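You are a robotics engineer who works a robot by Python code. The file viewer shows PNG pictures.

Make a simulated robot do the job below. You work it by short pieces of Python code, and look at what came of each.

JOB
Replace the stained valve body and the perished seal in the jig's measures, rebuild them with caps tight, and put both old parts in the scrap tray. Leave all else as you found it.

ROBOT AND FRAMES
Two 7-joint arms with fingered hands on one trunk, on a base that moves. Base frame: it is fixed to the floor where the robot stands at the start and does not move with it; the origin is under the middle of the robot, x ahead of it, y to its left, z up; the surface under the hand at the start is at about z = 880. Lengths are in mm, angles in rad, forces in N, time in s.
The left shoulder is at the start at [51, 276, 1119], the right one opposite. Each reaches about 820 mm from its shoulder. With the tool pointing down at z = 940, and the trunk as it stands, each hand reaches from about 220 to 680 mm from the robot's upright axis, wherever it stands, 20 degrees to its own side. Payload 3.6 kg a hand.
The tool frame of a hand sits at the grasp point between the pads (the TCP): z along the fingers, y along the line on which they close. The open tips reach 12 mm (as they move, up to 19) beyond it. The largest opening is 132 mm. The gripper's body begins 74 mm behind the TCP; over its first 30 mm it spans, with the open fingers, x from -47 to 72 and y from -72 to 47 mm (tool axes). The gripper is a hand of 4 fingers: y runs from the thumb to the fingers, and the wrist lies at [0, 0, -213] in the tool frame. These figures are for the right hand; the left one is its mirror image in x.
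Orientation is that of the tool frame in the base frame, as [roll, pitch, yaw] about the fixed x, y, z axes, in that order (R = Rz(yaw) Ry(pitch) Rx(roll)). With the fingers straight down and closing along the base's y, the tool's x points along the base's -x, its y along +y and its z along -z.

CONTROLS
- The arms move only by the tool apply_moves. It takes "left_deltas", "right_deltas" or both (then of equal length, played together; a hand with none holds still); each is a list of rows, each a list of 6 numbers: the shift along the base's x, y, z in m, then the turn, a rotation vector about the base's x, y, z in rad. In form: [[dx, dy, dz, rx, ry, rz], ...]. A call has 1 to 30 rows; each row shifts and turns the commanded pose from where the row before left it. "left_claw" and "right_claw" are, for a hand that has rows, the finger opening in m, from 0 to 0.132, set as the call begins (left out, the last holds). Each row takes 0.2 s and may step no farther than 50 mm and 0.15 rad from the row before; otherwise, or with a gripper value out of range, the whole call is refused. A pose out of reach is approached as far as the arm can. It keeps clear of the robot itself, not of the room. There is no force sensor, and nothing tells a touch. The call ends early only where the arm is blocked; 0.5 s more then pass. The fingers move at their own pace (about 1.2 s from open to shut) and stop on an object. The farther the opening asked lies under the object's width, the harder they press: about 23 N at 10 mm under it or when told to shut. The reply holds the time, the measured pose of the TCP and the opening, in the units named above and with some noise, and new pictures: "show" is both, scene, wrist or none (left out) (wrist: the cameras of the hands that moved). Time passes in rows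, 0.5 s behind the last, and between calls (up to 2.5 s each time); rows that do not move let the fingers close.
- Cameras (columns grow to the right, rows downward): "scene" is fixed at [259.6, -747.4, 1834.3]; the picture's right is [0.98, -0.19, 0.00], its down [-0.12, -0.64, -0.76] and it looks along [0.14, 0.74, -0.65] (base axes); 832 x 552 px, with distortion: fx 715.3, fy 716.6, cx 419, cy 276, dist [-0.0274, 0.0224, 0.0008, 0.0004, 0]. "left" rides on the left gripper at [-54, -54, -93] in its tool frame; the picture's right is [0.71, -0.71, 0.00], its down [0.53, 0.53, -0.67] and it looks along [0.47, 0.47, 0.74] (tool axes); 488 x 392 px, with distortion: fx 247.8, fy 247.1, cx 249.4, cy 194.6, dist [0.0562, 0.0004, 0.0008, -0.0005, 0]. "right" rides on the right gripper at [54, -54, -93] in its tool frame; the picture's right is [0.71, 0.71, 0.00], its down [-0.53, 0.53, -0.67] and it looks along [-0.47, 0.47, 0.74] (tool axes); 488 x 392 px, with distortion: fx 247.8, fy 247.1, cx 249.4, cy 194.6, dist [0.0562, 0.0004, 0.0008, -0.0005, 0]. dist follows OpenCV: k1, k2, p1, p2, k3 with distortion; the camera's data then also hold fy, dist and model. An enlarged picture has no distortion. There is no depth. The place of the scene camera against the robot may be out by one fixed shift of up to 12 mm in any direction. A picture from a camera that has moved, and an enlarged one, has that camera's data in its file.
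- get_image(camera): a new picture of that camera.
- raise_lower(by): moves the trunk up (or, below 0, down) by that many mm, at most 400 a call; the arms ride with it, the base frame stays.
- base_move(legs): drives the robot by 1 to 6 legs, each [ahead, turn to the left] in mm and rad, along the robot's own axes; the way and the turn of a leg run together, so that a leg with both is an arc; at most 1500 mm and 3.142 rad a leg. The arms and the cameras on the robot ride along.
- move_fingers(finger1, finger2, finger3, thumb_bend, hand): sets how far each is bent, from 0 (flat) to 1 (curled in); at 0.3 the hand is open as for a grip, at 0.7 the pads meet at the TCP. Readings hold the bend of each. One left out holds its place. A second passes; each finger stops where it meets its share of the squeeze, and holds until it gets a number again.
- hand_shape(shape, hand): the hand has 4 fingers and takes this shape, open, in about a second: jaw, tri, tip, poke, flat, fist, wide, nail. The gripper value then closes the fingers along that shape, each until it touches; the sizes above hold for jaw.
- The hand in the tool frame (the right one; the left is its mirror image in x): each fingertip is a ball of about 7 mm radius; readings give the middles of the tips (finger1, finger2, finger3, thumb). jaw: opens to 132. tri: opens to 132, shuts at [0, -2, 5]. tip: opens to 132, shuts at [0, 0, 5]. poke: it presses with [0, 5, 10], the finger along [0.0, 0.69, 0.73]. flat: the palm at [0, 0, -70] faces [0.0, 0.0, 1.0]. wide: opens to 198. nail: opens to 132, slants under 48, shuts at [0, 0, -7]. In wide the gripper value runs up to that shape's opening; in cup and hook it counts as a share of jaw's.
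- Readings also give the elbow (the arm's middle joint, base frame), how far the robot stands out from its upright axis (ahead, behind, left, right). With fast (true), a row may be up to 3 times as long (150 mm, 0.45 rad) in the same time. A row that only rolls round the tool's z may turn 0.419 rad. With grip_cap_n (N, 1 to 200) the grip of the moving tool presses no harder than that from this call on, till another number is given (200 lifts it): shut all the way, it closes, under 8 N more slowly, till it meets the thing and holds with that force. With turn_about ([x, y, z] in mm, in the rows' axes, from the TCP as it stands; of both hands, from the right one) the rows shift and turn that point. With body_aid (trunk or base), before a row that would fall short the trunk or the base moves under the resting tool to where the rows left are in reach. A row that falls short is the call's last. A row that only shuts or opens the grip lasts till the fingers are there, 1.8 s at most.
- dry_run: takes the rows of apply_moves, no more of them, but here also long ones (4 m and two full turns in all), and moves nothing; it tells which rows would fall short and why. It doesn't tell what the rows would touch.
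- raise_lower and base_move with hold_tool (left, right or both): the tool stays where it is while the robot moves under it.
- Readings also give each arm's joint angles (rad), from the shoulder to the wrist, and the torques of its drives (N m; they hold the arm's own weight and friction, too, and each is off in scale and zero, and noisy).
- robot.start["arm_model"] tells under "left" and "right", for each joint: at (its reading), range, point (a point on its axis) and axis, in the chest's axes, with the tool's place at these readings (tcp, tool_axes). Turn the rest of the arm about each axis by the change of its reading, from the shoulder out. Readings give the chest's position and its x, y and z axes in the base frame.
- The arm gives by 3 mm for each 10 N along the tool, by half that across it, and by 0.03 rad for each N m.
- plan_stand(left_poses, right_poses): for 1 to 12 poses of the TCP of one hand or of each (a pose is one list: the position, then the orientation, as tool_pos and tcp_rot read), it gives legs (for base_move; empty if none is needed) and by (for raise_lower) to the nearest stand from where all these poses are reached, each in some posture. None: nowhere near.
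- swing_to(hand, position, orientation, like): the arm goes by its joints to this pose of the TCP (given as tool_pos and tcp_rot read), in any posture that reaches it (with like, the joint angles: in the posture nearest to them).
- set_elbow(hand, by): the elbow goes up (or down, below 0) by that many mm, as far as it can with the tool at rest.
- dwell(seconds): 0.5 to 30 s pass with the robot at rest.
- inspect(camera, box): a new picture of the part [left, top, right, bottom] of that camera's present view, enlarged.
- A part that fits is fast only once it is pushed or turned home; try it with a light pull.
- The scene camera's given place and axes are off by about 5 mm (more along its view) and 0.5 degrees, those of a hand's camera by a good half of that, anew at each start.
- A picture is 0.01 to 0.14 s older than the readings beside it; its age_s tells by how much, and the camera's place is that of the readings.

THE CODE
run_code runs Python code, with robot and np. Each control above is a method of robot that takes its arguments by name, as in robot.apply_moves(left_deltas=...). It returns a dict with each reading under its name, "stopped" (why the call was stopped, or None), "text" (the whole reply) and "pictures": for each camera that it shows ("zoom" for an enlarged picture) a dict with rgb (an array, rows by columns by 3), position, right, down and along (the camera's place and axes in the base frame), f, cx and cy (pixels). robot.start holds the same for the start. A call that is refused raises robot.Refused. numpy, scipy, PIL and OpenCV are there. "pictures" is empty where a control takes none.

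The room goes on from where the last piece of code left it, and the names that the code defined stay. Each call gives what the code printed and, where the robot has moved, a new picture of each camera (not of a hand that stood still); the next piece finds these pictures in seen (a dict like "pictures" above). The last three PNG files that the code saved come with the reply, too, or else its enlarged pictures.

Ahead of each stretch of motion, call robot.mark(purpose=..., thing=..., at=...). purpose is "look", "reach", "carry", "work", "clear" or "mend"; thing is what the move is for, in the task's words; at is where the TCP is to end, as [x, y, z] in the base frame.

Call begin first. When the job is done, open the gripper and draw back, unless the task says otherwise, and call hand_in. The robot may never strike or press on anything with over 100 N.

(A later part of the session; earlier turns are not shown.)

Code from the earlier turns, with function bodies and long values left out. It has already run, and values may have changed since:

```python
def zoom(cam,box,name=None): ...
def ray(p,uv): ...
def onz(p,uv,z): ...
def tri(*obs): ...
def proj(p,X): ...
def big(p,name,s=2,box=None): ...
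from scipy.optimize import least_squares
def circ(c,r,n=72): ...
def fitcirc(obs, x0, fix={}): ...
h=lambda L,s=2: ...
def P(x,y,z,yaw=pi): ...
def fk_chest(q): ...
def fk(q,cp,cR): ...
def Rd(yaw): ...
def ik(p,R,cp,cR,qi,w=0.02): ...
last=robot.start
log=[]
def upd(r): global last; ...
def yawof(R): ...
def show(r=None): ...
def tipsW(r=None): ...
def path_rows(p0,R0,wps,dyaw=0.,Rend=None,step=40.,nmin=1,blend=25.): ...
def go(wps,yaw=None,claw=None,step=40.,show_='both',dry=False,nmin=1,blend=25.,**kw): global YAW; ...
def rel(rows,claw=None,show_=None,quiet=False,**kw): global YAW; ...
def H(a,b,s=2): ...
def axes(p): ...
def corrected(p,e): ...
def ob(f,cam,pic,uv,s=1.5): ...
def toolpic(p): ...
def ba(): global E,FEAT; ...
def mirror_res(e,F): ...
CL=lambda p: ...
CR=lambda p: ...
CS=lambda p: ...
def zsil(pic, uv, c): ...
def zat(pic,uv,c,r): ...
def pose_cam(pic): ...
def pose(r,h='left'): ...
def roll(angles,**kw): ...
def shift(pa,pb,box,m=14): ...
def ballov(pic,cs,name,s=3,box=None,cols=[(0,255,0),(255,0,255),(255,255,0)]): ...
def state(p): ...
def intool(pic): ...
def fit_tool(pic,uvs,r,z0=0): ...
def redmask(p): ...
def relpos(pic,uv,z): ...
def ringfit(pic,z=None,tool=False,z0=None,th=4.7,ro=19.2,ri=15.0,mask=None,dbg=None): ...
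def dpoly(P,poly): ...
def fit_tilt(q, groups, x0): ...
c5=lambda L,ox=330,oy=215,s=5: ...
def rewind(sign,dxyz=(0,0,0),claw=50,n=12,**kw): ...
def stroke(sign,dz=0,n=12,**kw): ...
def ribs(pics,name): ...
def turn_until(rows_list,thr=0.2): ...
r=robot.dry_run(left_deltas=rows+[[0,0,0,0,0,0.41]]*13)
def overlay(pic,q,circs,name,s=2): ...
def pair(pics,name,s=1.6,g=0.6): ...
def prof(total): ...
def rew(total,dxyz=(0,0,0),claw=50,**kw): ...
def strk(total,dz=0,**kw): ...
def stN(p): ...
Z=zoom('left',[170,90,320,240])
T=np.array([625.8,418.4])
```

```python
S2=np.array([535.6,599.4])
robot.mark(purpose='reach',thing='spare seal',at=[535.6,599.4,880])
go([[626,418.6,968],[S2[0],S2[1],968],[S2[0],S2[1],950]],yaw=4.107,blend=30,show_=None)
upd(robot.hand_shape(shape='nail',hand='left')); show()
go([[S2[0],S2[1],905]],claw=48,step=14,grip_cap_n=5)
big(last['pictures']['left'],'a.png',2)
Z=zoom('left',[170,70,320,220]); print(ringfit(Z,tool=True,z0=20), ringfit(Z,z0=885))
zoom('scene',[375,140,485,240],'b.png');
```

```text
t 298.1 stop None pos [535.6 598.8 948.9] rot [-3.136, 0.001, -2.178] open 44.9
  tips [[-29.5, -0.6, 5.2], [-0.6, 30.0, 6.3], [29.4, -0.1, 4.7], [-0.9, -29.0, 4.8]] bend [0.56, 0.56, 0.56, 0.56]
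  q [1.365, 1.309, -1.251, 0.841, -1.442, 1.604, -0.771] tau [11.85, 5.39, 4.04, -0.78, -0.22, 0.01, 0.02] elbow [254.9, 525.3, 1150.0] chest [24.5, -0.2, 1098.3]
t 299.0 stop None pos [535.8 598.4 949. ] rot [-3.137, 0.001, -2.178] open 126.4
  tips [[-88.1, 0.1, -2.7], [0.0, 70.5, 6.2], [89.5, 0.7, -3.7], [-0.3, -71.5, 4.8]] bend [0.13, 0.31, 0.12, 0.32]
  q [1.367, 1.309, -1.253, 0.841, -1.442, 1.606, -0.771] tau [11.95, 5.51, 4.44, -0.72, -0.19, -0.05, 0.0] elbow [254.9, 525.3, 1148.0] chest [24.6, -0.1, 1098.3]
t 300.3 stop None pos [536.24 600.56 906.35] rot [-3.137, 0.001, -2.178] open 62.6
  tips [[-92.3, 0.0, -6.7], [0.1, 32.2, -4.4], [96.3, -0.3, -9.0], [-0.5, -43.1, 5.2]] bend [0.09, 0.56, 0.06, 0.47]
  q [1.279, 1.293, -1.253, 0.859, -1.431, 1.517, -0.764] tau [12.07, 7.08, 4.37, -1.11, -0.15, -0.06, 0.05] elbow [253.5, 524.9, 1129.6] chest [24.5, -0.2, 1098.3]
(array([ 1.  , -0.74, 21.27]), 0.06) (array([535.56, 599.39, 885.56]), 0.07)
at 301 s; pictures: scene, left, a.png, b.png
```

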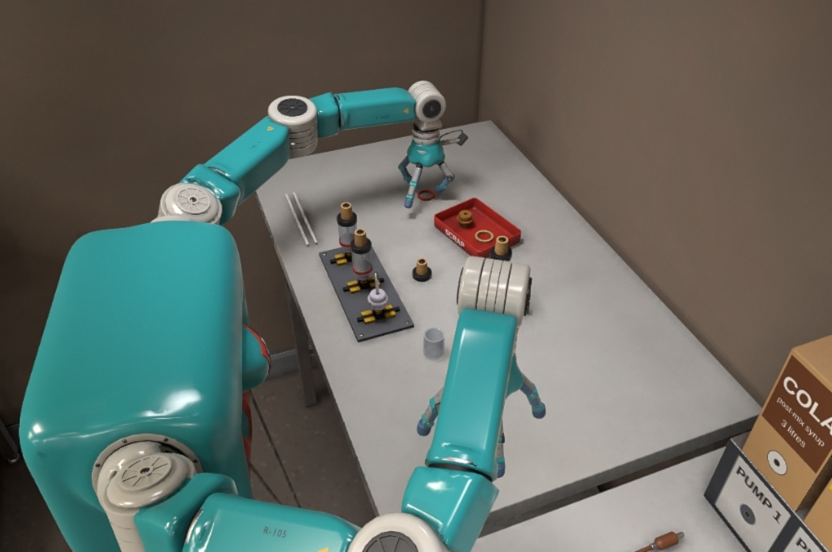

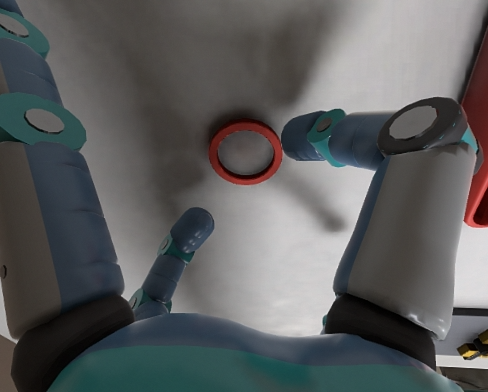

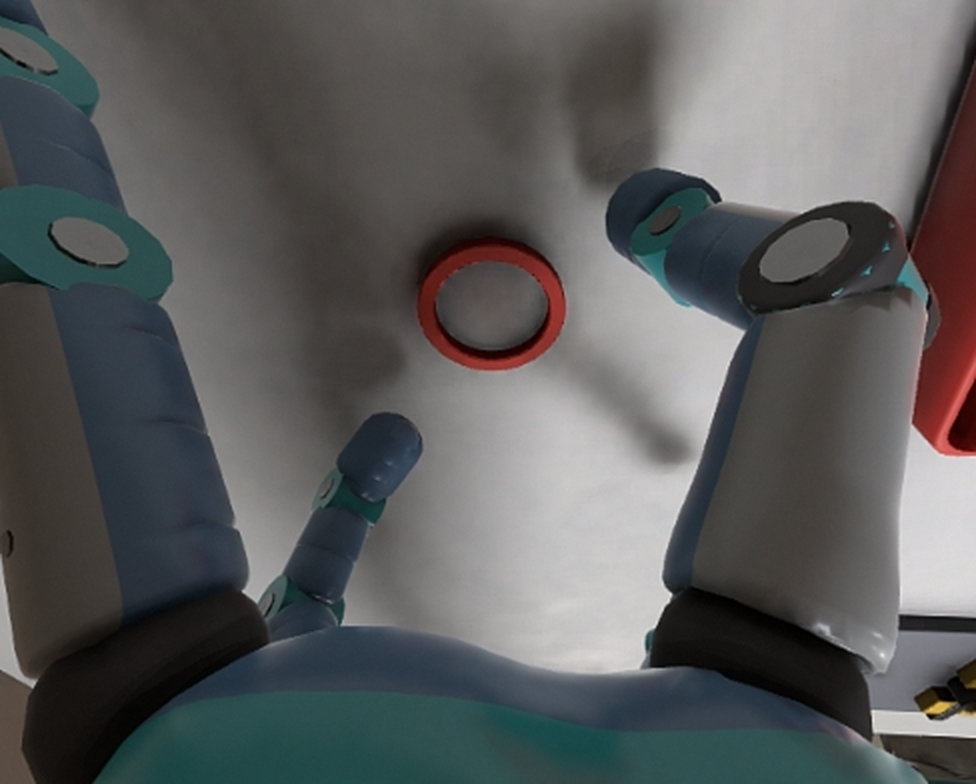

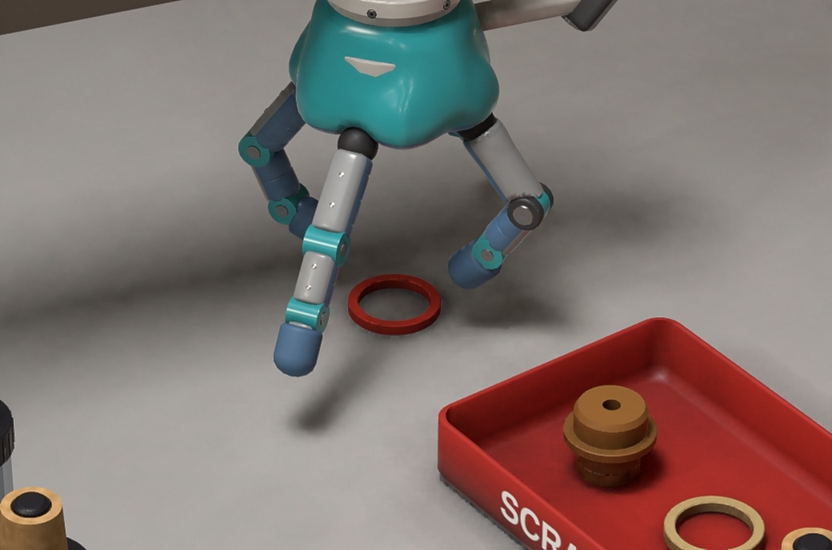

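```python
for l in log:
    if l.get('left_shape')=='nail' and l['time']<150: print(l['time'],l['left_tool_pos'],l['left_opening'],l['left_fingertips'][1],l['left_fingertips'][3],l['left_joint torques'])
r=robot.get_image(camera='left'); print(r['left_opening'],r['left_fingertips'],r['left_tool_pos'])
```

```text
128.1 [472.3, 360.2, 903.5] 126.5 [0.1, 68.6, 7.5] [0.5, -69.9, 6.3] [10.27, 4.58, 5.79, -0.58, -0.16, 0.05, -0.01]
130.4 [472.3, 360.2, 903.5] 48.2 [0.4, 29.2, -7.2] [0.1, -31.2, -5.9] [10.34, 4.89, 5.88, -1.07, -0.19, 0.02, 0.05]
131.5 [470.0, 361.0, 886.4] 48.4 [-0.5, 30.8, -7.0] [-0.6, -31.7, -6.8] [9.93, 4.7, 5.22, -1.25, -0.2, -0.06, 0.0]
132.4 [469.7, 359.3, 878.9] 48.9 [-0.5, 30.8, -7.0] [-0.6, -31.7, -6.8] [10.17, 4.86, 4.62, -1.1, -0.17, 0.13, 0.08]
133.1 [469.6, 359.3, 878.5] 36.7 [-0.1, 24.1, -6.9] [-0.5, -24.5, -6.8] [9.63, 5.08, 5.43, -0.46, -0.03, 0.12, -0.05]
134.0 [471.6, 358.7, 896.2] 26.4 [-0.9, 16.2, -8.3] [0.4, -18.8, -8.5] [10.84, 5.11, 5.85, -1.26, -0.16, 0.02, -0.08]
135.7 [471.7, 358.7, 896.1] 49.0 [-0.3, 30.9, -7.3] [-0.2, -31.5, -6.5] [10.38, 5.11, 5.54, -0.91, -0.16, -0.01, 0.0]
136.6 [472.6, 361.4, 879.6] 48.6 [-0.3, 30.9, -7.3] [-0.5, -31.3, -7.2] [8.69, 4.6, 4.36, -0.77, -0.22, -0.06, -0.04]
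137.9 [471.6, 361.4, 880.3] 35.1 [0.0, 22.8, -8.3] [-0.4, -24.1, -8.1] [9.82, 4.55, 4.9, -0.74, -0.23, 0.1, -0.04]
139.0 [473.1, 361.2, 886.5] 34.1 [0.0, 22.8, -8.3] [0.1, -24.0, -6.0] [10.58, 5.12, 5.85, -1.03, -0.2, 0.06, -0.02]
139.9 [471.7, 360.7, 900.7] 34.0 [0.0, 22.8, -8.3] [0.1, -24.0, -6.0] [10.84, 5.5, 5.85, -0.98, -0.12, 0.12, 0.04]
143.0 [337.8, 394.5, 955.7] 34.0 [0.0, 22.8, -8.3] [0.1, -24.0, -6.0] [5.96, 5.03, 5.03, -1.65, -0.15, 0.02, -0.01]
144.4 [338.7, 395.4, 937.2] 34.0 [0.0, 22.8, -8.3] [0.1, -24.0, -6.0] [5.37, 4.72, 5.2, -1.65, -0.22, -0.05, 0.02]
144.8 [338.4, 395.6, 934.7] 34.0 [0.0, 22.8, -8.3] [0.1, -24.0, -6.0] [5.2, 4.62, 5.25, -1.38, -0.17, 0.03, 0.01]
146.3 [338.4, 395.5, 934.8] 48.7 [-0.8, 30.4, -7.6] [-0.3, -31.4, -6.9] [5.24, 4.72, 5.26, -1.32, -0.18, 0.01, 0.02]
148.6 [364.1, 544.8, 984.5] 48.8 [-0.8, 30.4, -7.6] [-0.3, -31.4, -6.9] [5.29, 6.81, 5.44, -1.9, -0.26, -0.02, 0.06]
Traceback (most recent call last):
  File "code131", line 3, in <module>
    r=robot.get_image(camera='left'); print(r['left_opening'],r['left_fingertips'],r['left_tool_pos'])
                                            ~^^^^^^^^^^^^^^^^
KeyError: 'left_opening'
at 301 s; pictures: none, as the robot has not moved
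```

```python
go([[535.5,599.4,887]],step=8)
Z=zoom('left',[170,90,320,240]); big(Z,'a.png',2); print(ringfit(Z,tool=True,z0=2), ringfit(Z,z0=885))
```

```text
t 301.8 stop None pos [535.37 599.   885.95] rot [-3.136, 0.001, -2.178] open 48.6
  tips [[-95.4, -0.2, -7.6], [-0.1, 29.4, -6.7], [93.8, -0.5, -8.2], [-0.2, -30.2, -7.1]] bend [0.06, 0.59, 0.06, 0.48]
  q [1.243, 1.286, -1.253, 0.873, -1.428, 1.477, -0.756] tau [11.83, 7.71, 4.78, -1.02, -0.21, -0.08, -0.02] elbow [252.8, 526.1, 1121.3] chest [24.6, -0.2, 1098.3]
(array([-0.67, -0.4 ,  1.65]), 0.07) (array([535.68, 599.81, 883.92]), 0.08)
at 302 s; pictures: scene, left, a.png
```

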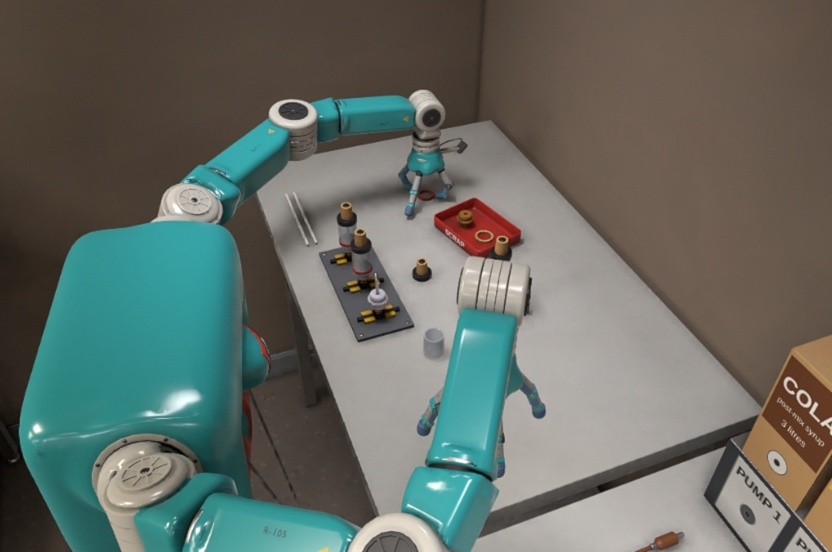

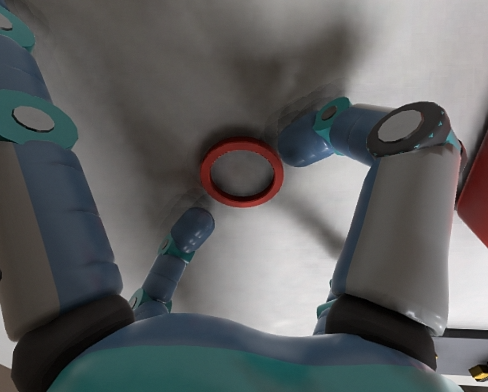

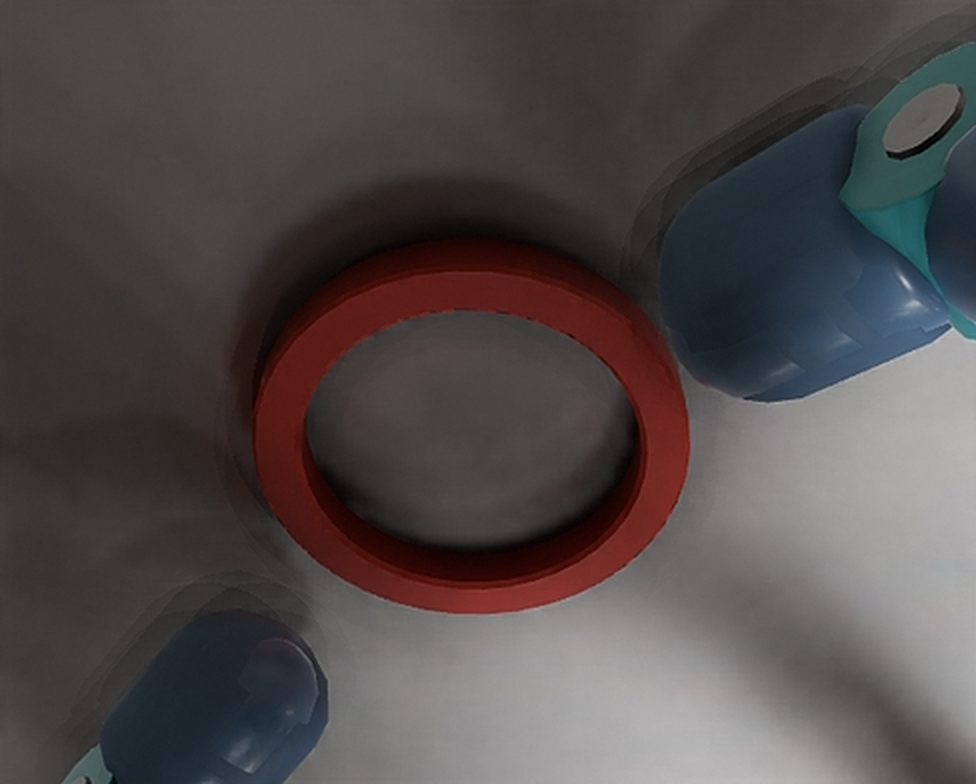

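```python
rel([[0.6,0.3,-3.6],[0,0,-3.0]],show_='wrist')
Z=zoom('left',[170,90,320,240]); big(Z,'a.png',2); print(ringfit(Z,tool=True,z0=-4), ringfit(Z,z0=885))
```

```text
t 302.5 stop None pos [535.79 598.1  879.8 ] rot [-3.137, 0.001, -2.178] open 48.9
  tips [[-95.4, -0.2, -7.6], [-0.1, 29.4, -6.7], [93.8, -0.5, -8.2], [-0.2, -30.2, -7.1]] bend [0.06, 0.59, 0.06, 0.48]
  q [1.232, 1.278, -1.253, 0.864, -1.428, 1.466, -0.761] tau [11.01, 7.25, 4.36, -1.11, -0.11, -0.04, -0.01] elbow [255.8, 526.5, 1121.1] chest [24.6, -0.2, 1098.3]
(array([-0.07,  0.02, -4.39]), 0.08) (array([535.98, 598.07, 884.15]), 0.08)
at 302 s; pictures: scene, left, a.png
```

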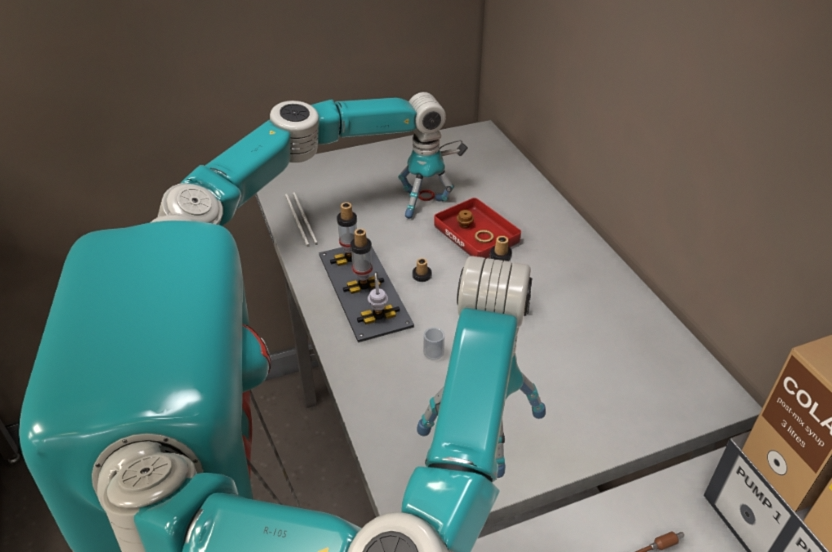

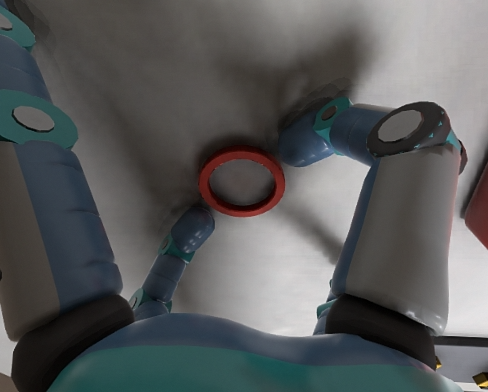

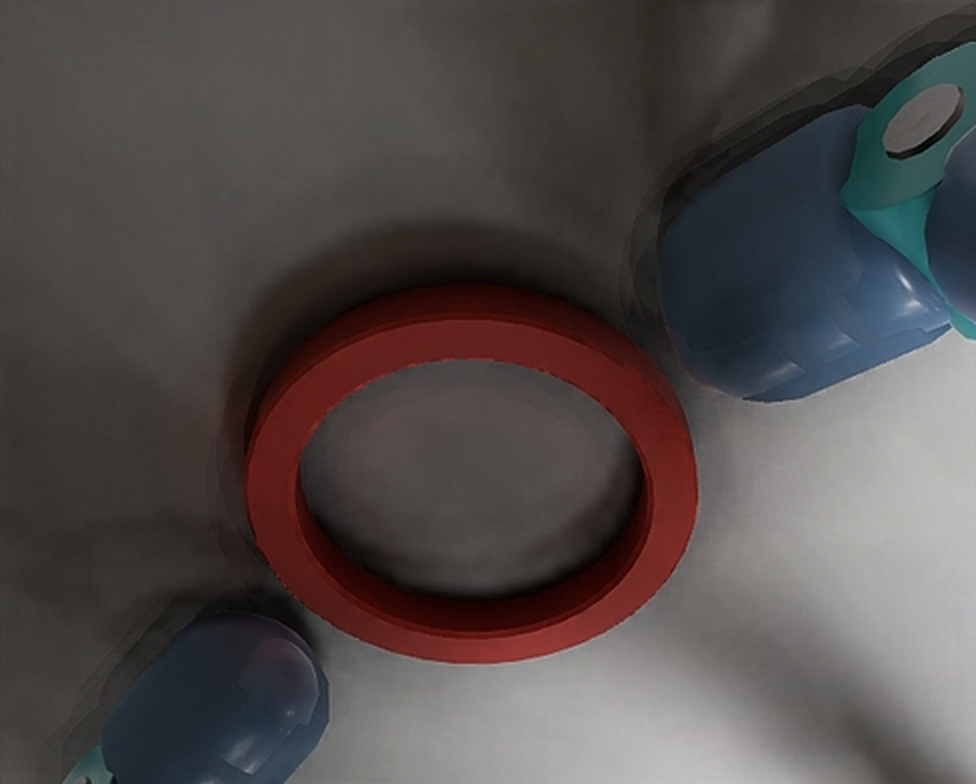

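```python
rel([[0,0,0]]*4,claw=0,grip_cap_n=5,show_='wrist')
Z=zoom('left',[170,90,320,240]); print(ringfit(Z,tool=True,z0=-4))
robot.mark(purpose='carry',thing='spare seal, onto the near valve body',at=[371.2,217.7,935.4])
rel([[0,0,2],[0,0,3],[0,0,4],[0,0,6]],show_='both')
Z=zoom('left',[170,90,320,240]); big(Z,'a.png',2); print(ringfit(Z,tool=True,z0=-4), ringfit(Z,z0=899))
zoom('scene',[385,160,465,220],'b.png');
```

```text
t 304.0 stop None pos [535.96 598.92 880.85] rot [-3.142, 0.0, -2.176] open 34.7
  tips [[-90.4, -0.3, -3.8], [0.2, 22.9, -6.9], [89.3, 0.0, -2.8], [0.1, -24.1, -7.5]] bend [0.12, 0.65, 0.12, 0.53]
  q [1.237, 1.274, -1.255, 0.857, -1.429, 1.475, -0.763] tau [9.99, 5.62, 3.09, -1.78, -0.39, -0.12, -0.04] elbow [255.7, 526.7, 1119.1] chest [24.7, -1.1, 1098.6]
(array([ 0.06,  0.68, -1.99]), 0.64)
t 305.1 stop None pos [535.82 599.68 894.1 ] rot [3.137, 0.0, -2.175] open 34.7
  tips [[-88.2, -0.7, -2.1], [0.2, 22.9, -6.9], [83.2, 0.6, 0.9], [0.1, -24.1, -7.5]] bend [0.14, 0.65, 0.18, 0.53]
  q [1.26, 1.283, -1.253, 0.859, -1.433, 1.501, -0.761] tau [11.46, 7.33, 4.69, -1.03, -0.15, 0.07, -0.06] elbow [258.3, 525.9, 1125.9] chest [25.0, -0.8, 1098.6]
(array([ 0.44,  1.08, -1.43]), 0.69) (array([534.82, 600.22, 895.22]), 0.63)
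at 305 s; pictures: scene, left, a.png, b.png
```

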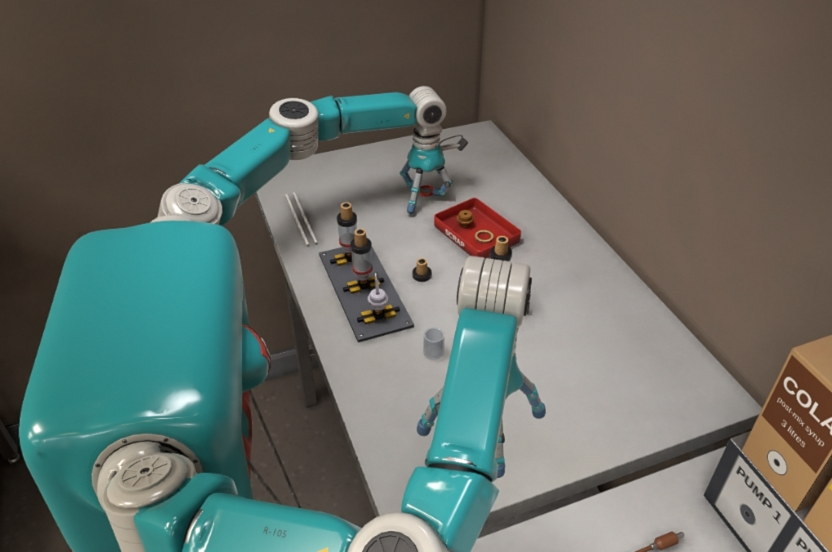

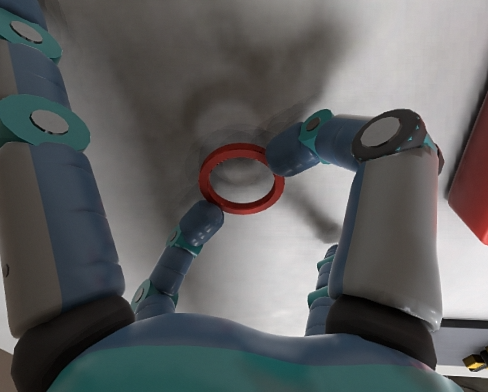

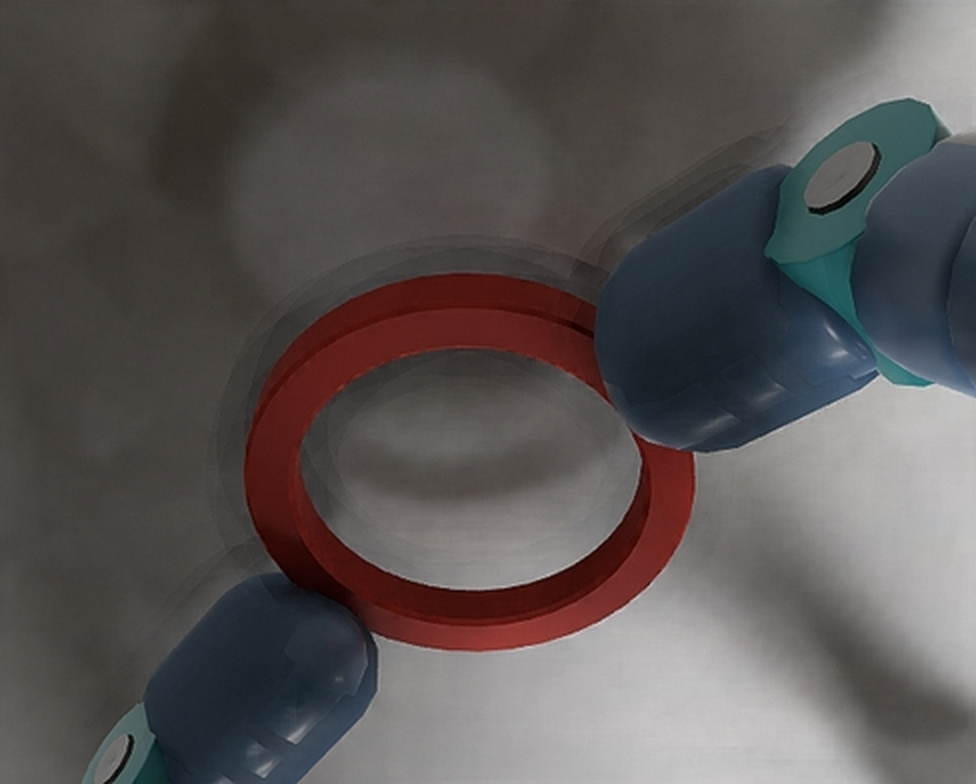

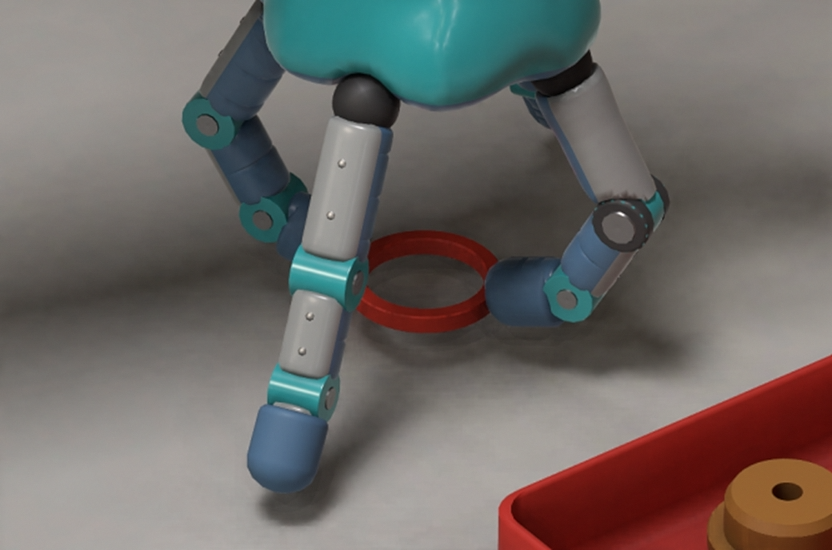

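```python
uvo=h([(470,308),(390,317),(320,350),(268,402),(246,470),(256,525),(283,568),(400,641),(480,651),(570,632),(645,585),(686,527),(695,480),(550,320)])
uvi=h([(470,347),(400,358),(340,389),(300,440),(291,485),(305,540),(350,591),(410,617),(480,626),(560,607),(625,560),(651,490),(540,358),(590,385)])
print(fit_tool(Z,uvo,19.2,-3),fit_tool(Z,uvi,15.0,-3))
go([[535.8,599.6,1048],[371.2,217.7,1048],[371.2,217.7,1012]],blend=45,step=34,dry=True)
go([[535.8,599.6,1048],[371.2,217.7,1048],[371.2,217.7,1012]],blend=45,step=34)
Z=zoom('left',[170,70,320,220]); big(Z,'a.png',2)
zoom('scene',[335,225,445,335],'b.png');
```

```text
(array([ 0.17,  0.32, -2.53, 19.2 ]), 0.15) (array([-1.64, -1.69, -6.  , 15.  ]), 0.1)
20 every row is in reach
left fingertips at the last pose, as now bent (base frame): [[421.0, 289.0, 1015.0], [352.0, 230.0, 1019.0], [324.0, 148.0, 1011.0], [391.0, 203.0, 1019.0]]
t 309.6 stop None pos [ 370.52  216.17 1011.15] rot [-3.14, 0.003, -2.177] open 34.5
  tips [[-88.2, -0.7, -2.1], [0.2, 22.9, -6.9], [83.2, 0.6, 0.9], [0.1, -24.1, -7.5]] bend [0.14, 0.65, 0.18, 0.53]
  q [1.691, 1.243, -1.216, 2.189, -1.215, 1.588, 0.724] tau [10.46, 2.5, 5.18, -2.43, -0.12, 0.01, -0.08] elbow [273.1, 492.3, 1211.4] chest [24.1, -1.3, 1096.7]
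at 310 s; pictures: scene, left, a.png, b.png
```

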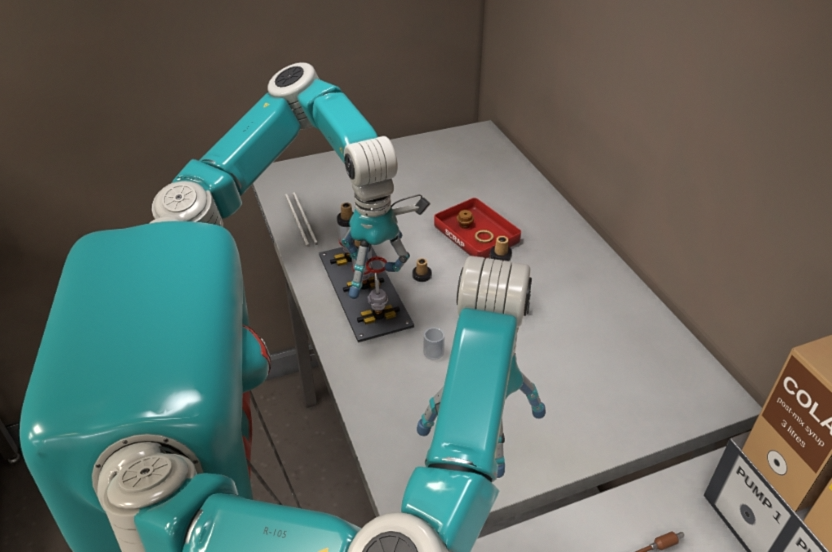

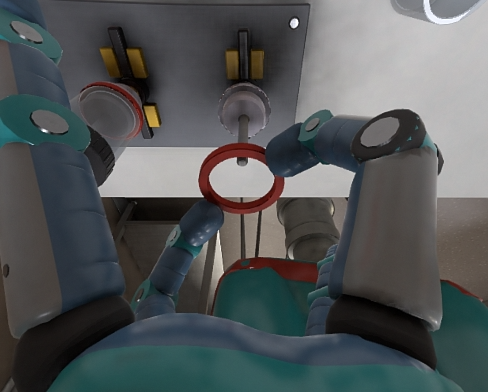

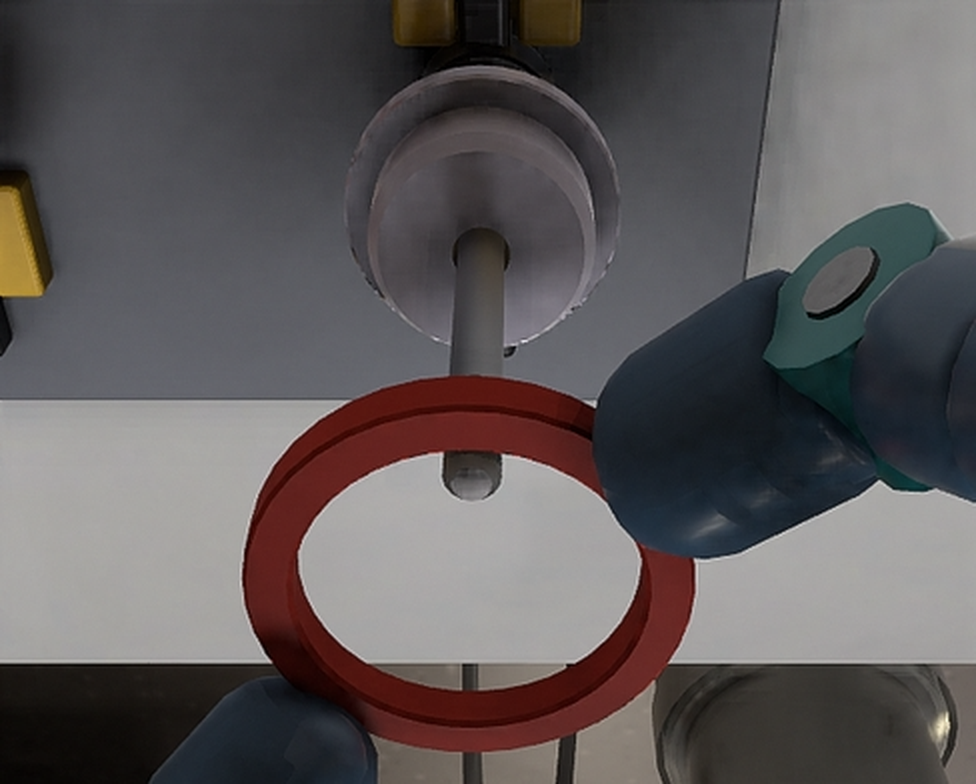

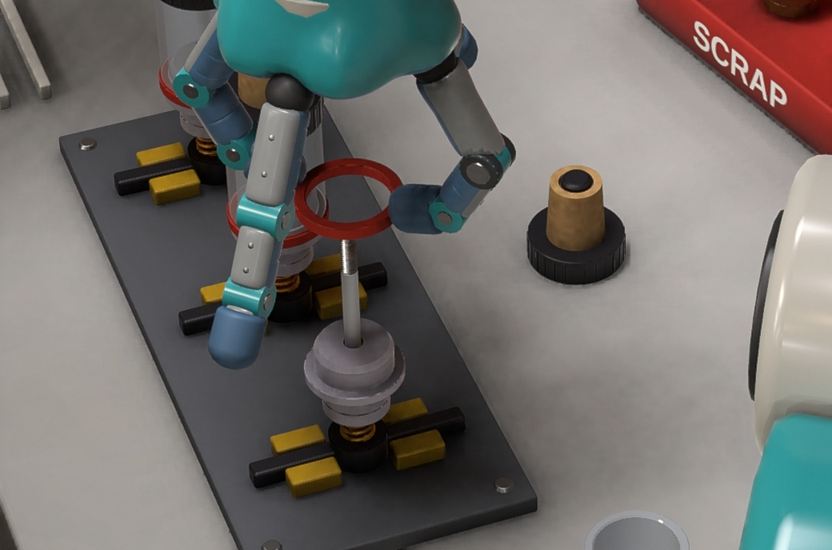

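```python
go([[371.2,217.6,990],[371.2,217.6,953.5]],step=18,blend=5)
Z=zoom('left',[170,90,320,240]); big(Z,'a.png',2)
zoom('scene',[340,245,420,330],'b.png');
```

```text
t 310.7 stop None pos [371.42 218.34 954.62] rot [-3.141, 0.002, -2.177] open 33.9
  tips [[-87.1, -0.3, -1.3], [0.6, 22.9, -7.8], [83.6, -0.8, -0.1], [0.1, -24.1, -7.5]] bend [0.15, 0.66, 0.18, 0.53]
  q [1.578, 1.222, -1.274, 2.241, -1.361, 1.499, 0.752] tau [9.56, 2.66, 5.61, -1.33, -0.24, -0.07, -0.01] elbow [280.6, 494.0, 1185.9] chest [24.2, -1.2, 1096.7]
at 311 s; pictures: scene, left, a.png, b.png
```

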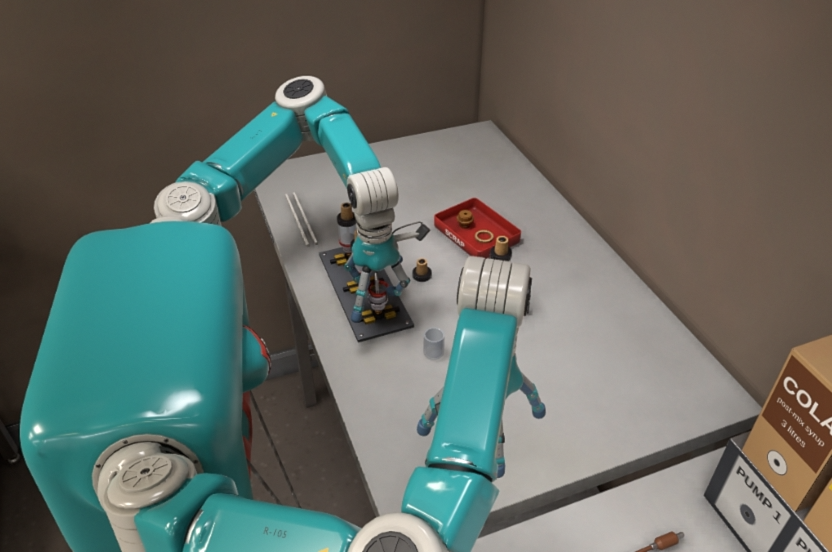

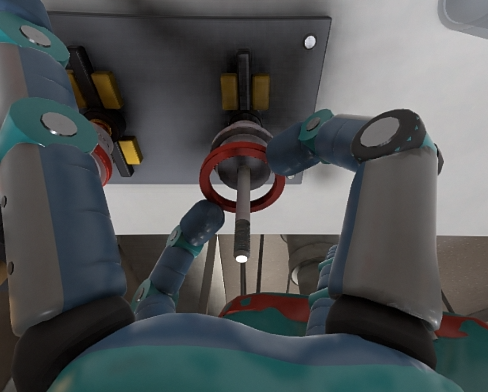

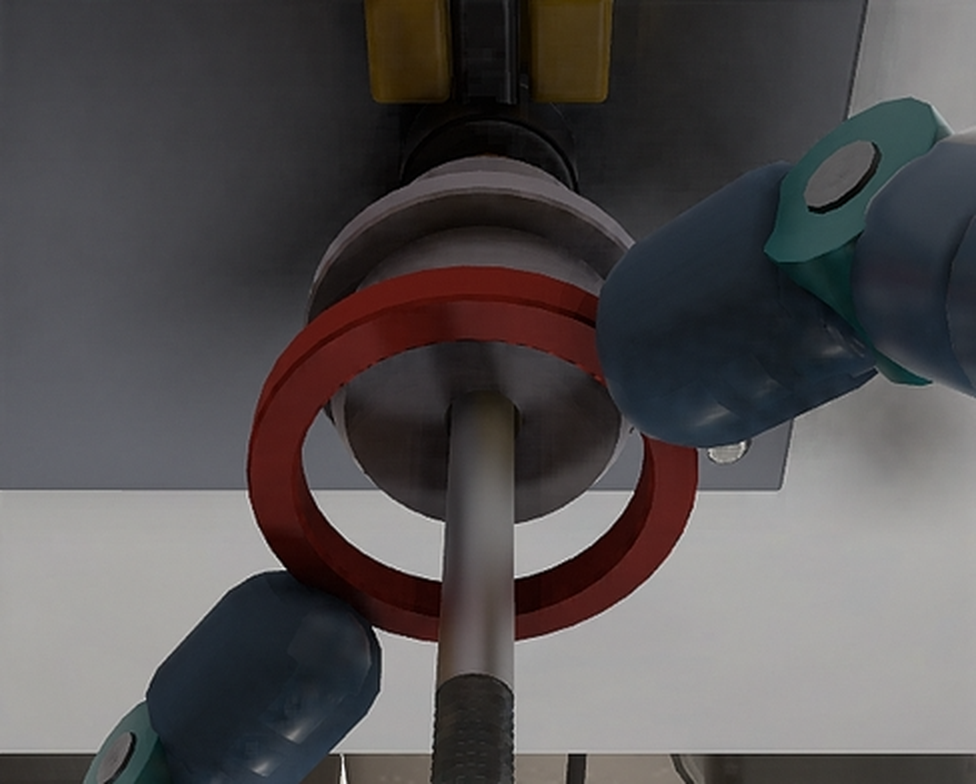

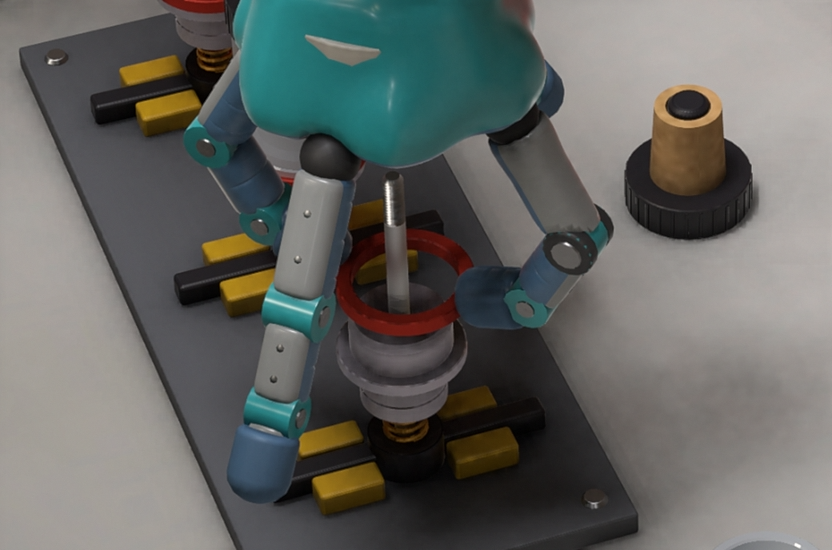

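```python
uvo=h([(470,300),(390,310),(320,343),(270,395),(248,465),(258,520),(285,562),(400,634),(560,630),(645,580),(688,520),(698,470),(550,311)])
so,e=fit_tool(Z,uvo,19.2,-3); print('seal',so,e)
uvf=h([(485,188),(420,199),(360,230),(320,280),(550,200),(610,235)])
print('flange',fitcirc([(intool(Z),uvf)],[0,0,20,18.06],{2:20.2,3:18.06}),fit_tool(Z,uvf,18.06,20))
uvb=h([(343,410),(350,450),(380,492),(430,519),(530,519),(580,493),(612,450),(620,420)])
print('boss top',fitcirc([(intool(Z),uvb)],[0,0,8.6,12.9],{2:8.6}),fit_tool(Z,uvb,12.9,8))
print('hole',onz(intool(Z),H(484,417),8.6),'stem tip',onz(intool(last['pictures']['left']),(241.3,258.3),-42))
S=zoom('scene',[340,245,420,330])
print(onz(CS(S),(405,281),957.0),onz(CS(S),(399,312),946))
```

```text
seal [-0.09 -0.18 -2.21 19.2 ] 0.17
flange (array([ 1.06, -0.12, 20.2 , 18.06]), 0.08) (array([ 1.7 ,  0.7 , 22.42, 18.06]), 0.05)
boss top (array([ 0.63, -0.19,  8.6 , 12.92]), 0.09) (array([ 0.56, -0.27,  8.46, 12.9 ]), 0.09)
hole [ 0.45 -0.84  8.6 ] stem tip [  0.14  -0.94 -42.  ]
[372.84 218.14 957.  ] [370.65 217.7  946.  ]
at 311 s; pictures: 577_zoom.png
```

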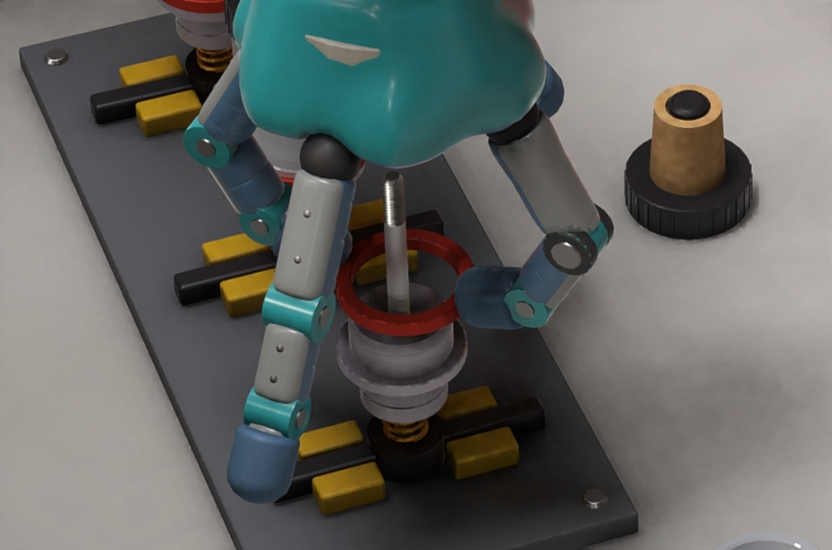

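```python
S=zoom('scene',[362,270,396,300]); 
overlay(S,CS(S),[(371.2,217.7,956.8,19.2),(371.2,217.7,956.8,15.2),(370.7,217.7,934.4,18.06),(370.7,217.7,946,12.9)],'a.png',s=2)
```

```text
at 311 s; pictures: a.png
```

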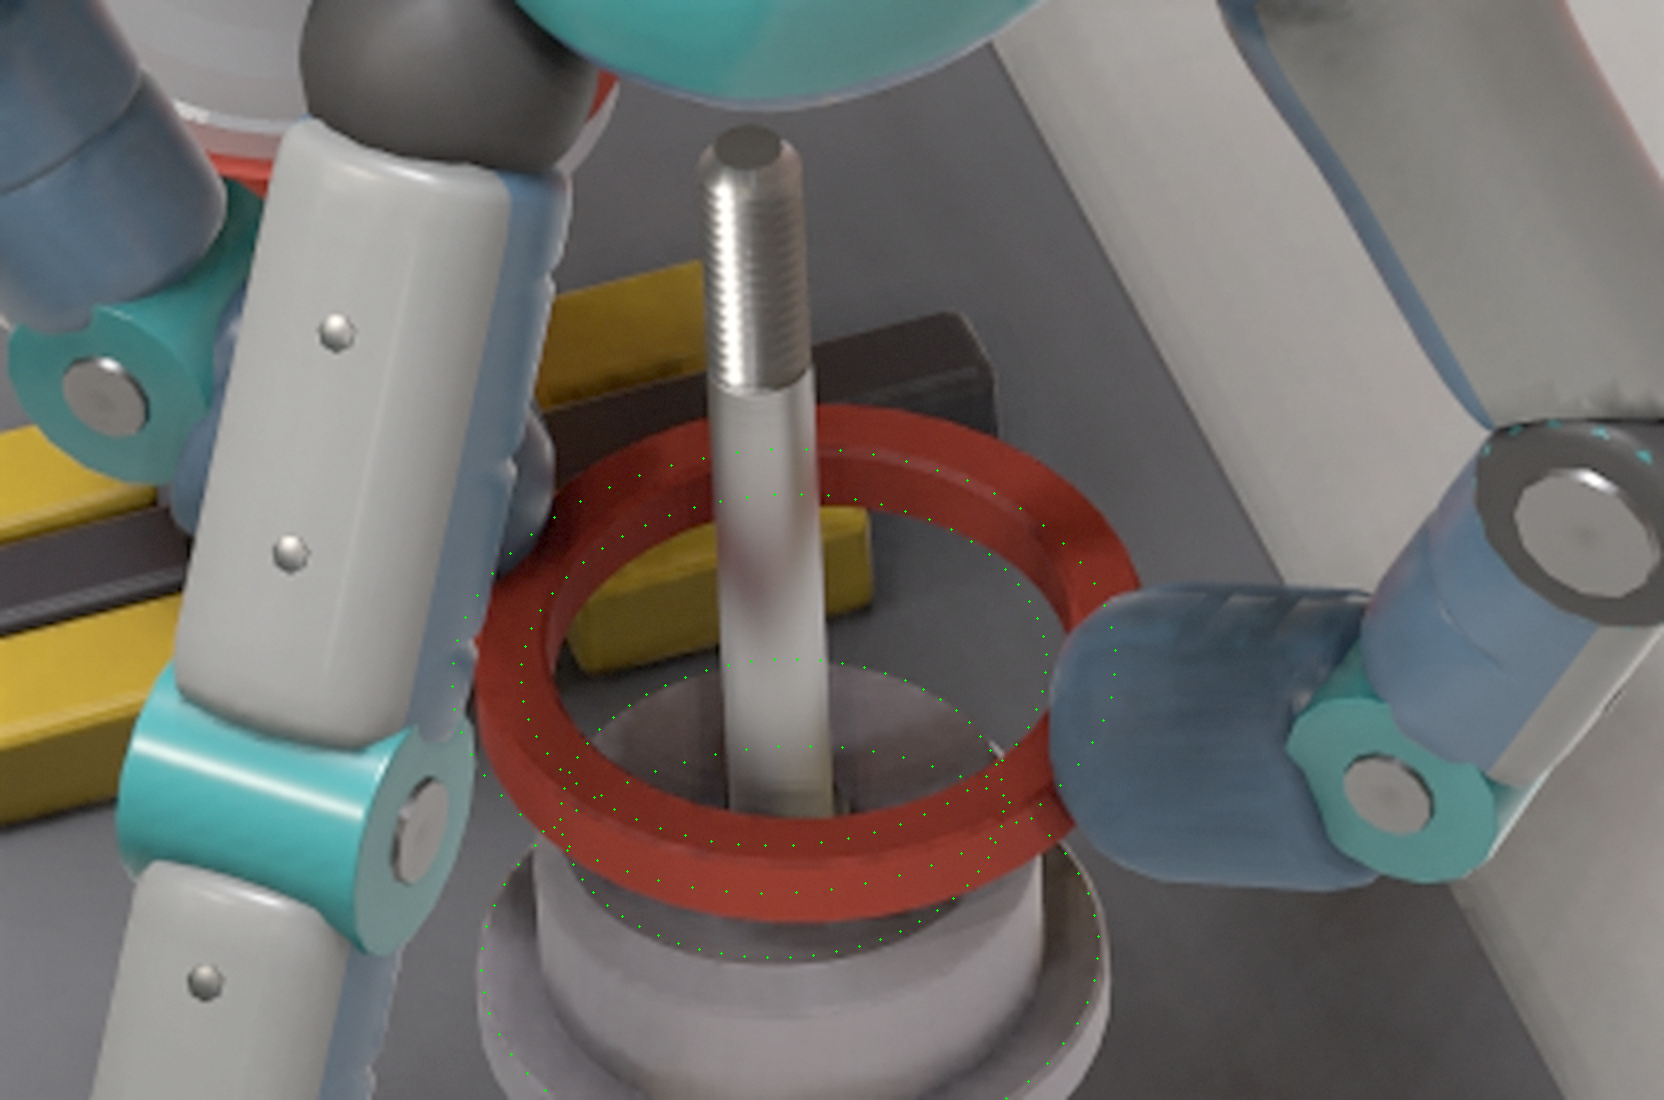

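```python
uvs=h([(475,660),(497,580),(560,495),(700,416),(850,405),(980,430),(1080,490),(1135,580),(490,730),(560,798),(680,848),(800,860),(920,845),(1030,797)])
uvsb=h([(600,732),(660,690),(715,671),(840,664),(920,688),(990,740),(600,893),(690,947),(790,962),(900,940),(975,890)])
bs=fitcirc([(CS(S),uvsb)],[371,218,946,12.9],{2:946}); print('boss scene',bs)
bw=fitcirc([(CL(Z),uvb)],[371,218,946,12.9],{2:946}); print('boss wrist',bw)
q=dict(CL(Z)); q['position']=np.array(q['position'])+np.r_[bs[0][:2]-bw[0][:2],0]
print('seal',fitcirc([(CS(S),uvs),(q,uvo)],[371,218,957,19.2]))
```

```text
boss scene (array([371.05, 217.37, 946.  ,  13.  ]), 0.13)
boss wrist (array([370.51, 218.08, 946.  ,  12.9 ]), 0.09)
seal (array([372.88, 218.25, 958.8 ,  19.17]), 0.53)
at 311 s; pictures: none, as the robot has not moved
```

```python
def fit3(obs,x0):
    rr=[ray(p,u) for p,uvs in obs for u in uvs]
    def res(x):
        n=np.array([x[4],x[5],1.]);n/=np.linalg.norm(n);o=[]
        for a,d in rr:
            t=(x[:3]-a)@n/(d@n);o.append(np.linalg.norm(a+t*d-x[:3])-x[3])
        return o
    s=least_squares(res,list(x0)+[0,0]); return np.round(s.x,3),np.std(s.fun)
x,e=fit3([(CS(S),uvs),(q,uvo)],[372,218,958,19.2]); print(x.tolist(),e)
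```

```text
[372.912, 218.174, 958.915, 19.098, -0.035, -0.031] 0.2570042905697985
at 311 s; pictures: none, as the robot has not moved
```

```python
rel([[-1.6,-0.8,-2],[0,0,-3],[0,0,-4],[0,0,-4],[0,0,-4],[0,0,-2.2]],show_='both')
Z=zoom('left',[170,90,320,240]); big(Z,'a.png',2)
S=zoom('scene',[362,280,396,310])
overlay(S,CS(S),[(371.05,217.4,938.8,19.2),(371.05,217.4,934.4,18.06)],'b.png',s=1)
```

```text
t 312.2 stop None pos [370.21 217.65 936.19] rot [-3.14, 0.002, -2.177] open 33.9
  tips [[-87.4, -0.2, -1.3], [-1.0, 21.8, -7.6], [83.6, -0.8, -0.1], [0.1, -24.1, -7.5]] bend [0.15, 0.66, 0.17, 0.53]
  q [1.541, 1.208, -1.295, 2.255, -1.415, 1.473, 0.768] tau [10.17, 2.73, 4.95, -1.07, -0.03, 0.01, 0.04] elbow [284.9, 493.6, 1174.3] chest [24.2, -1.3, 1096.7]
at 312 s; pictures: scene, left, a.png, b.png
```

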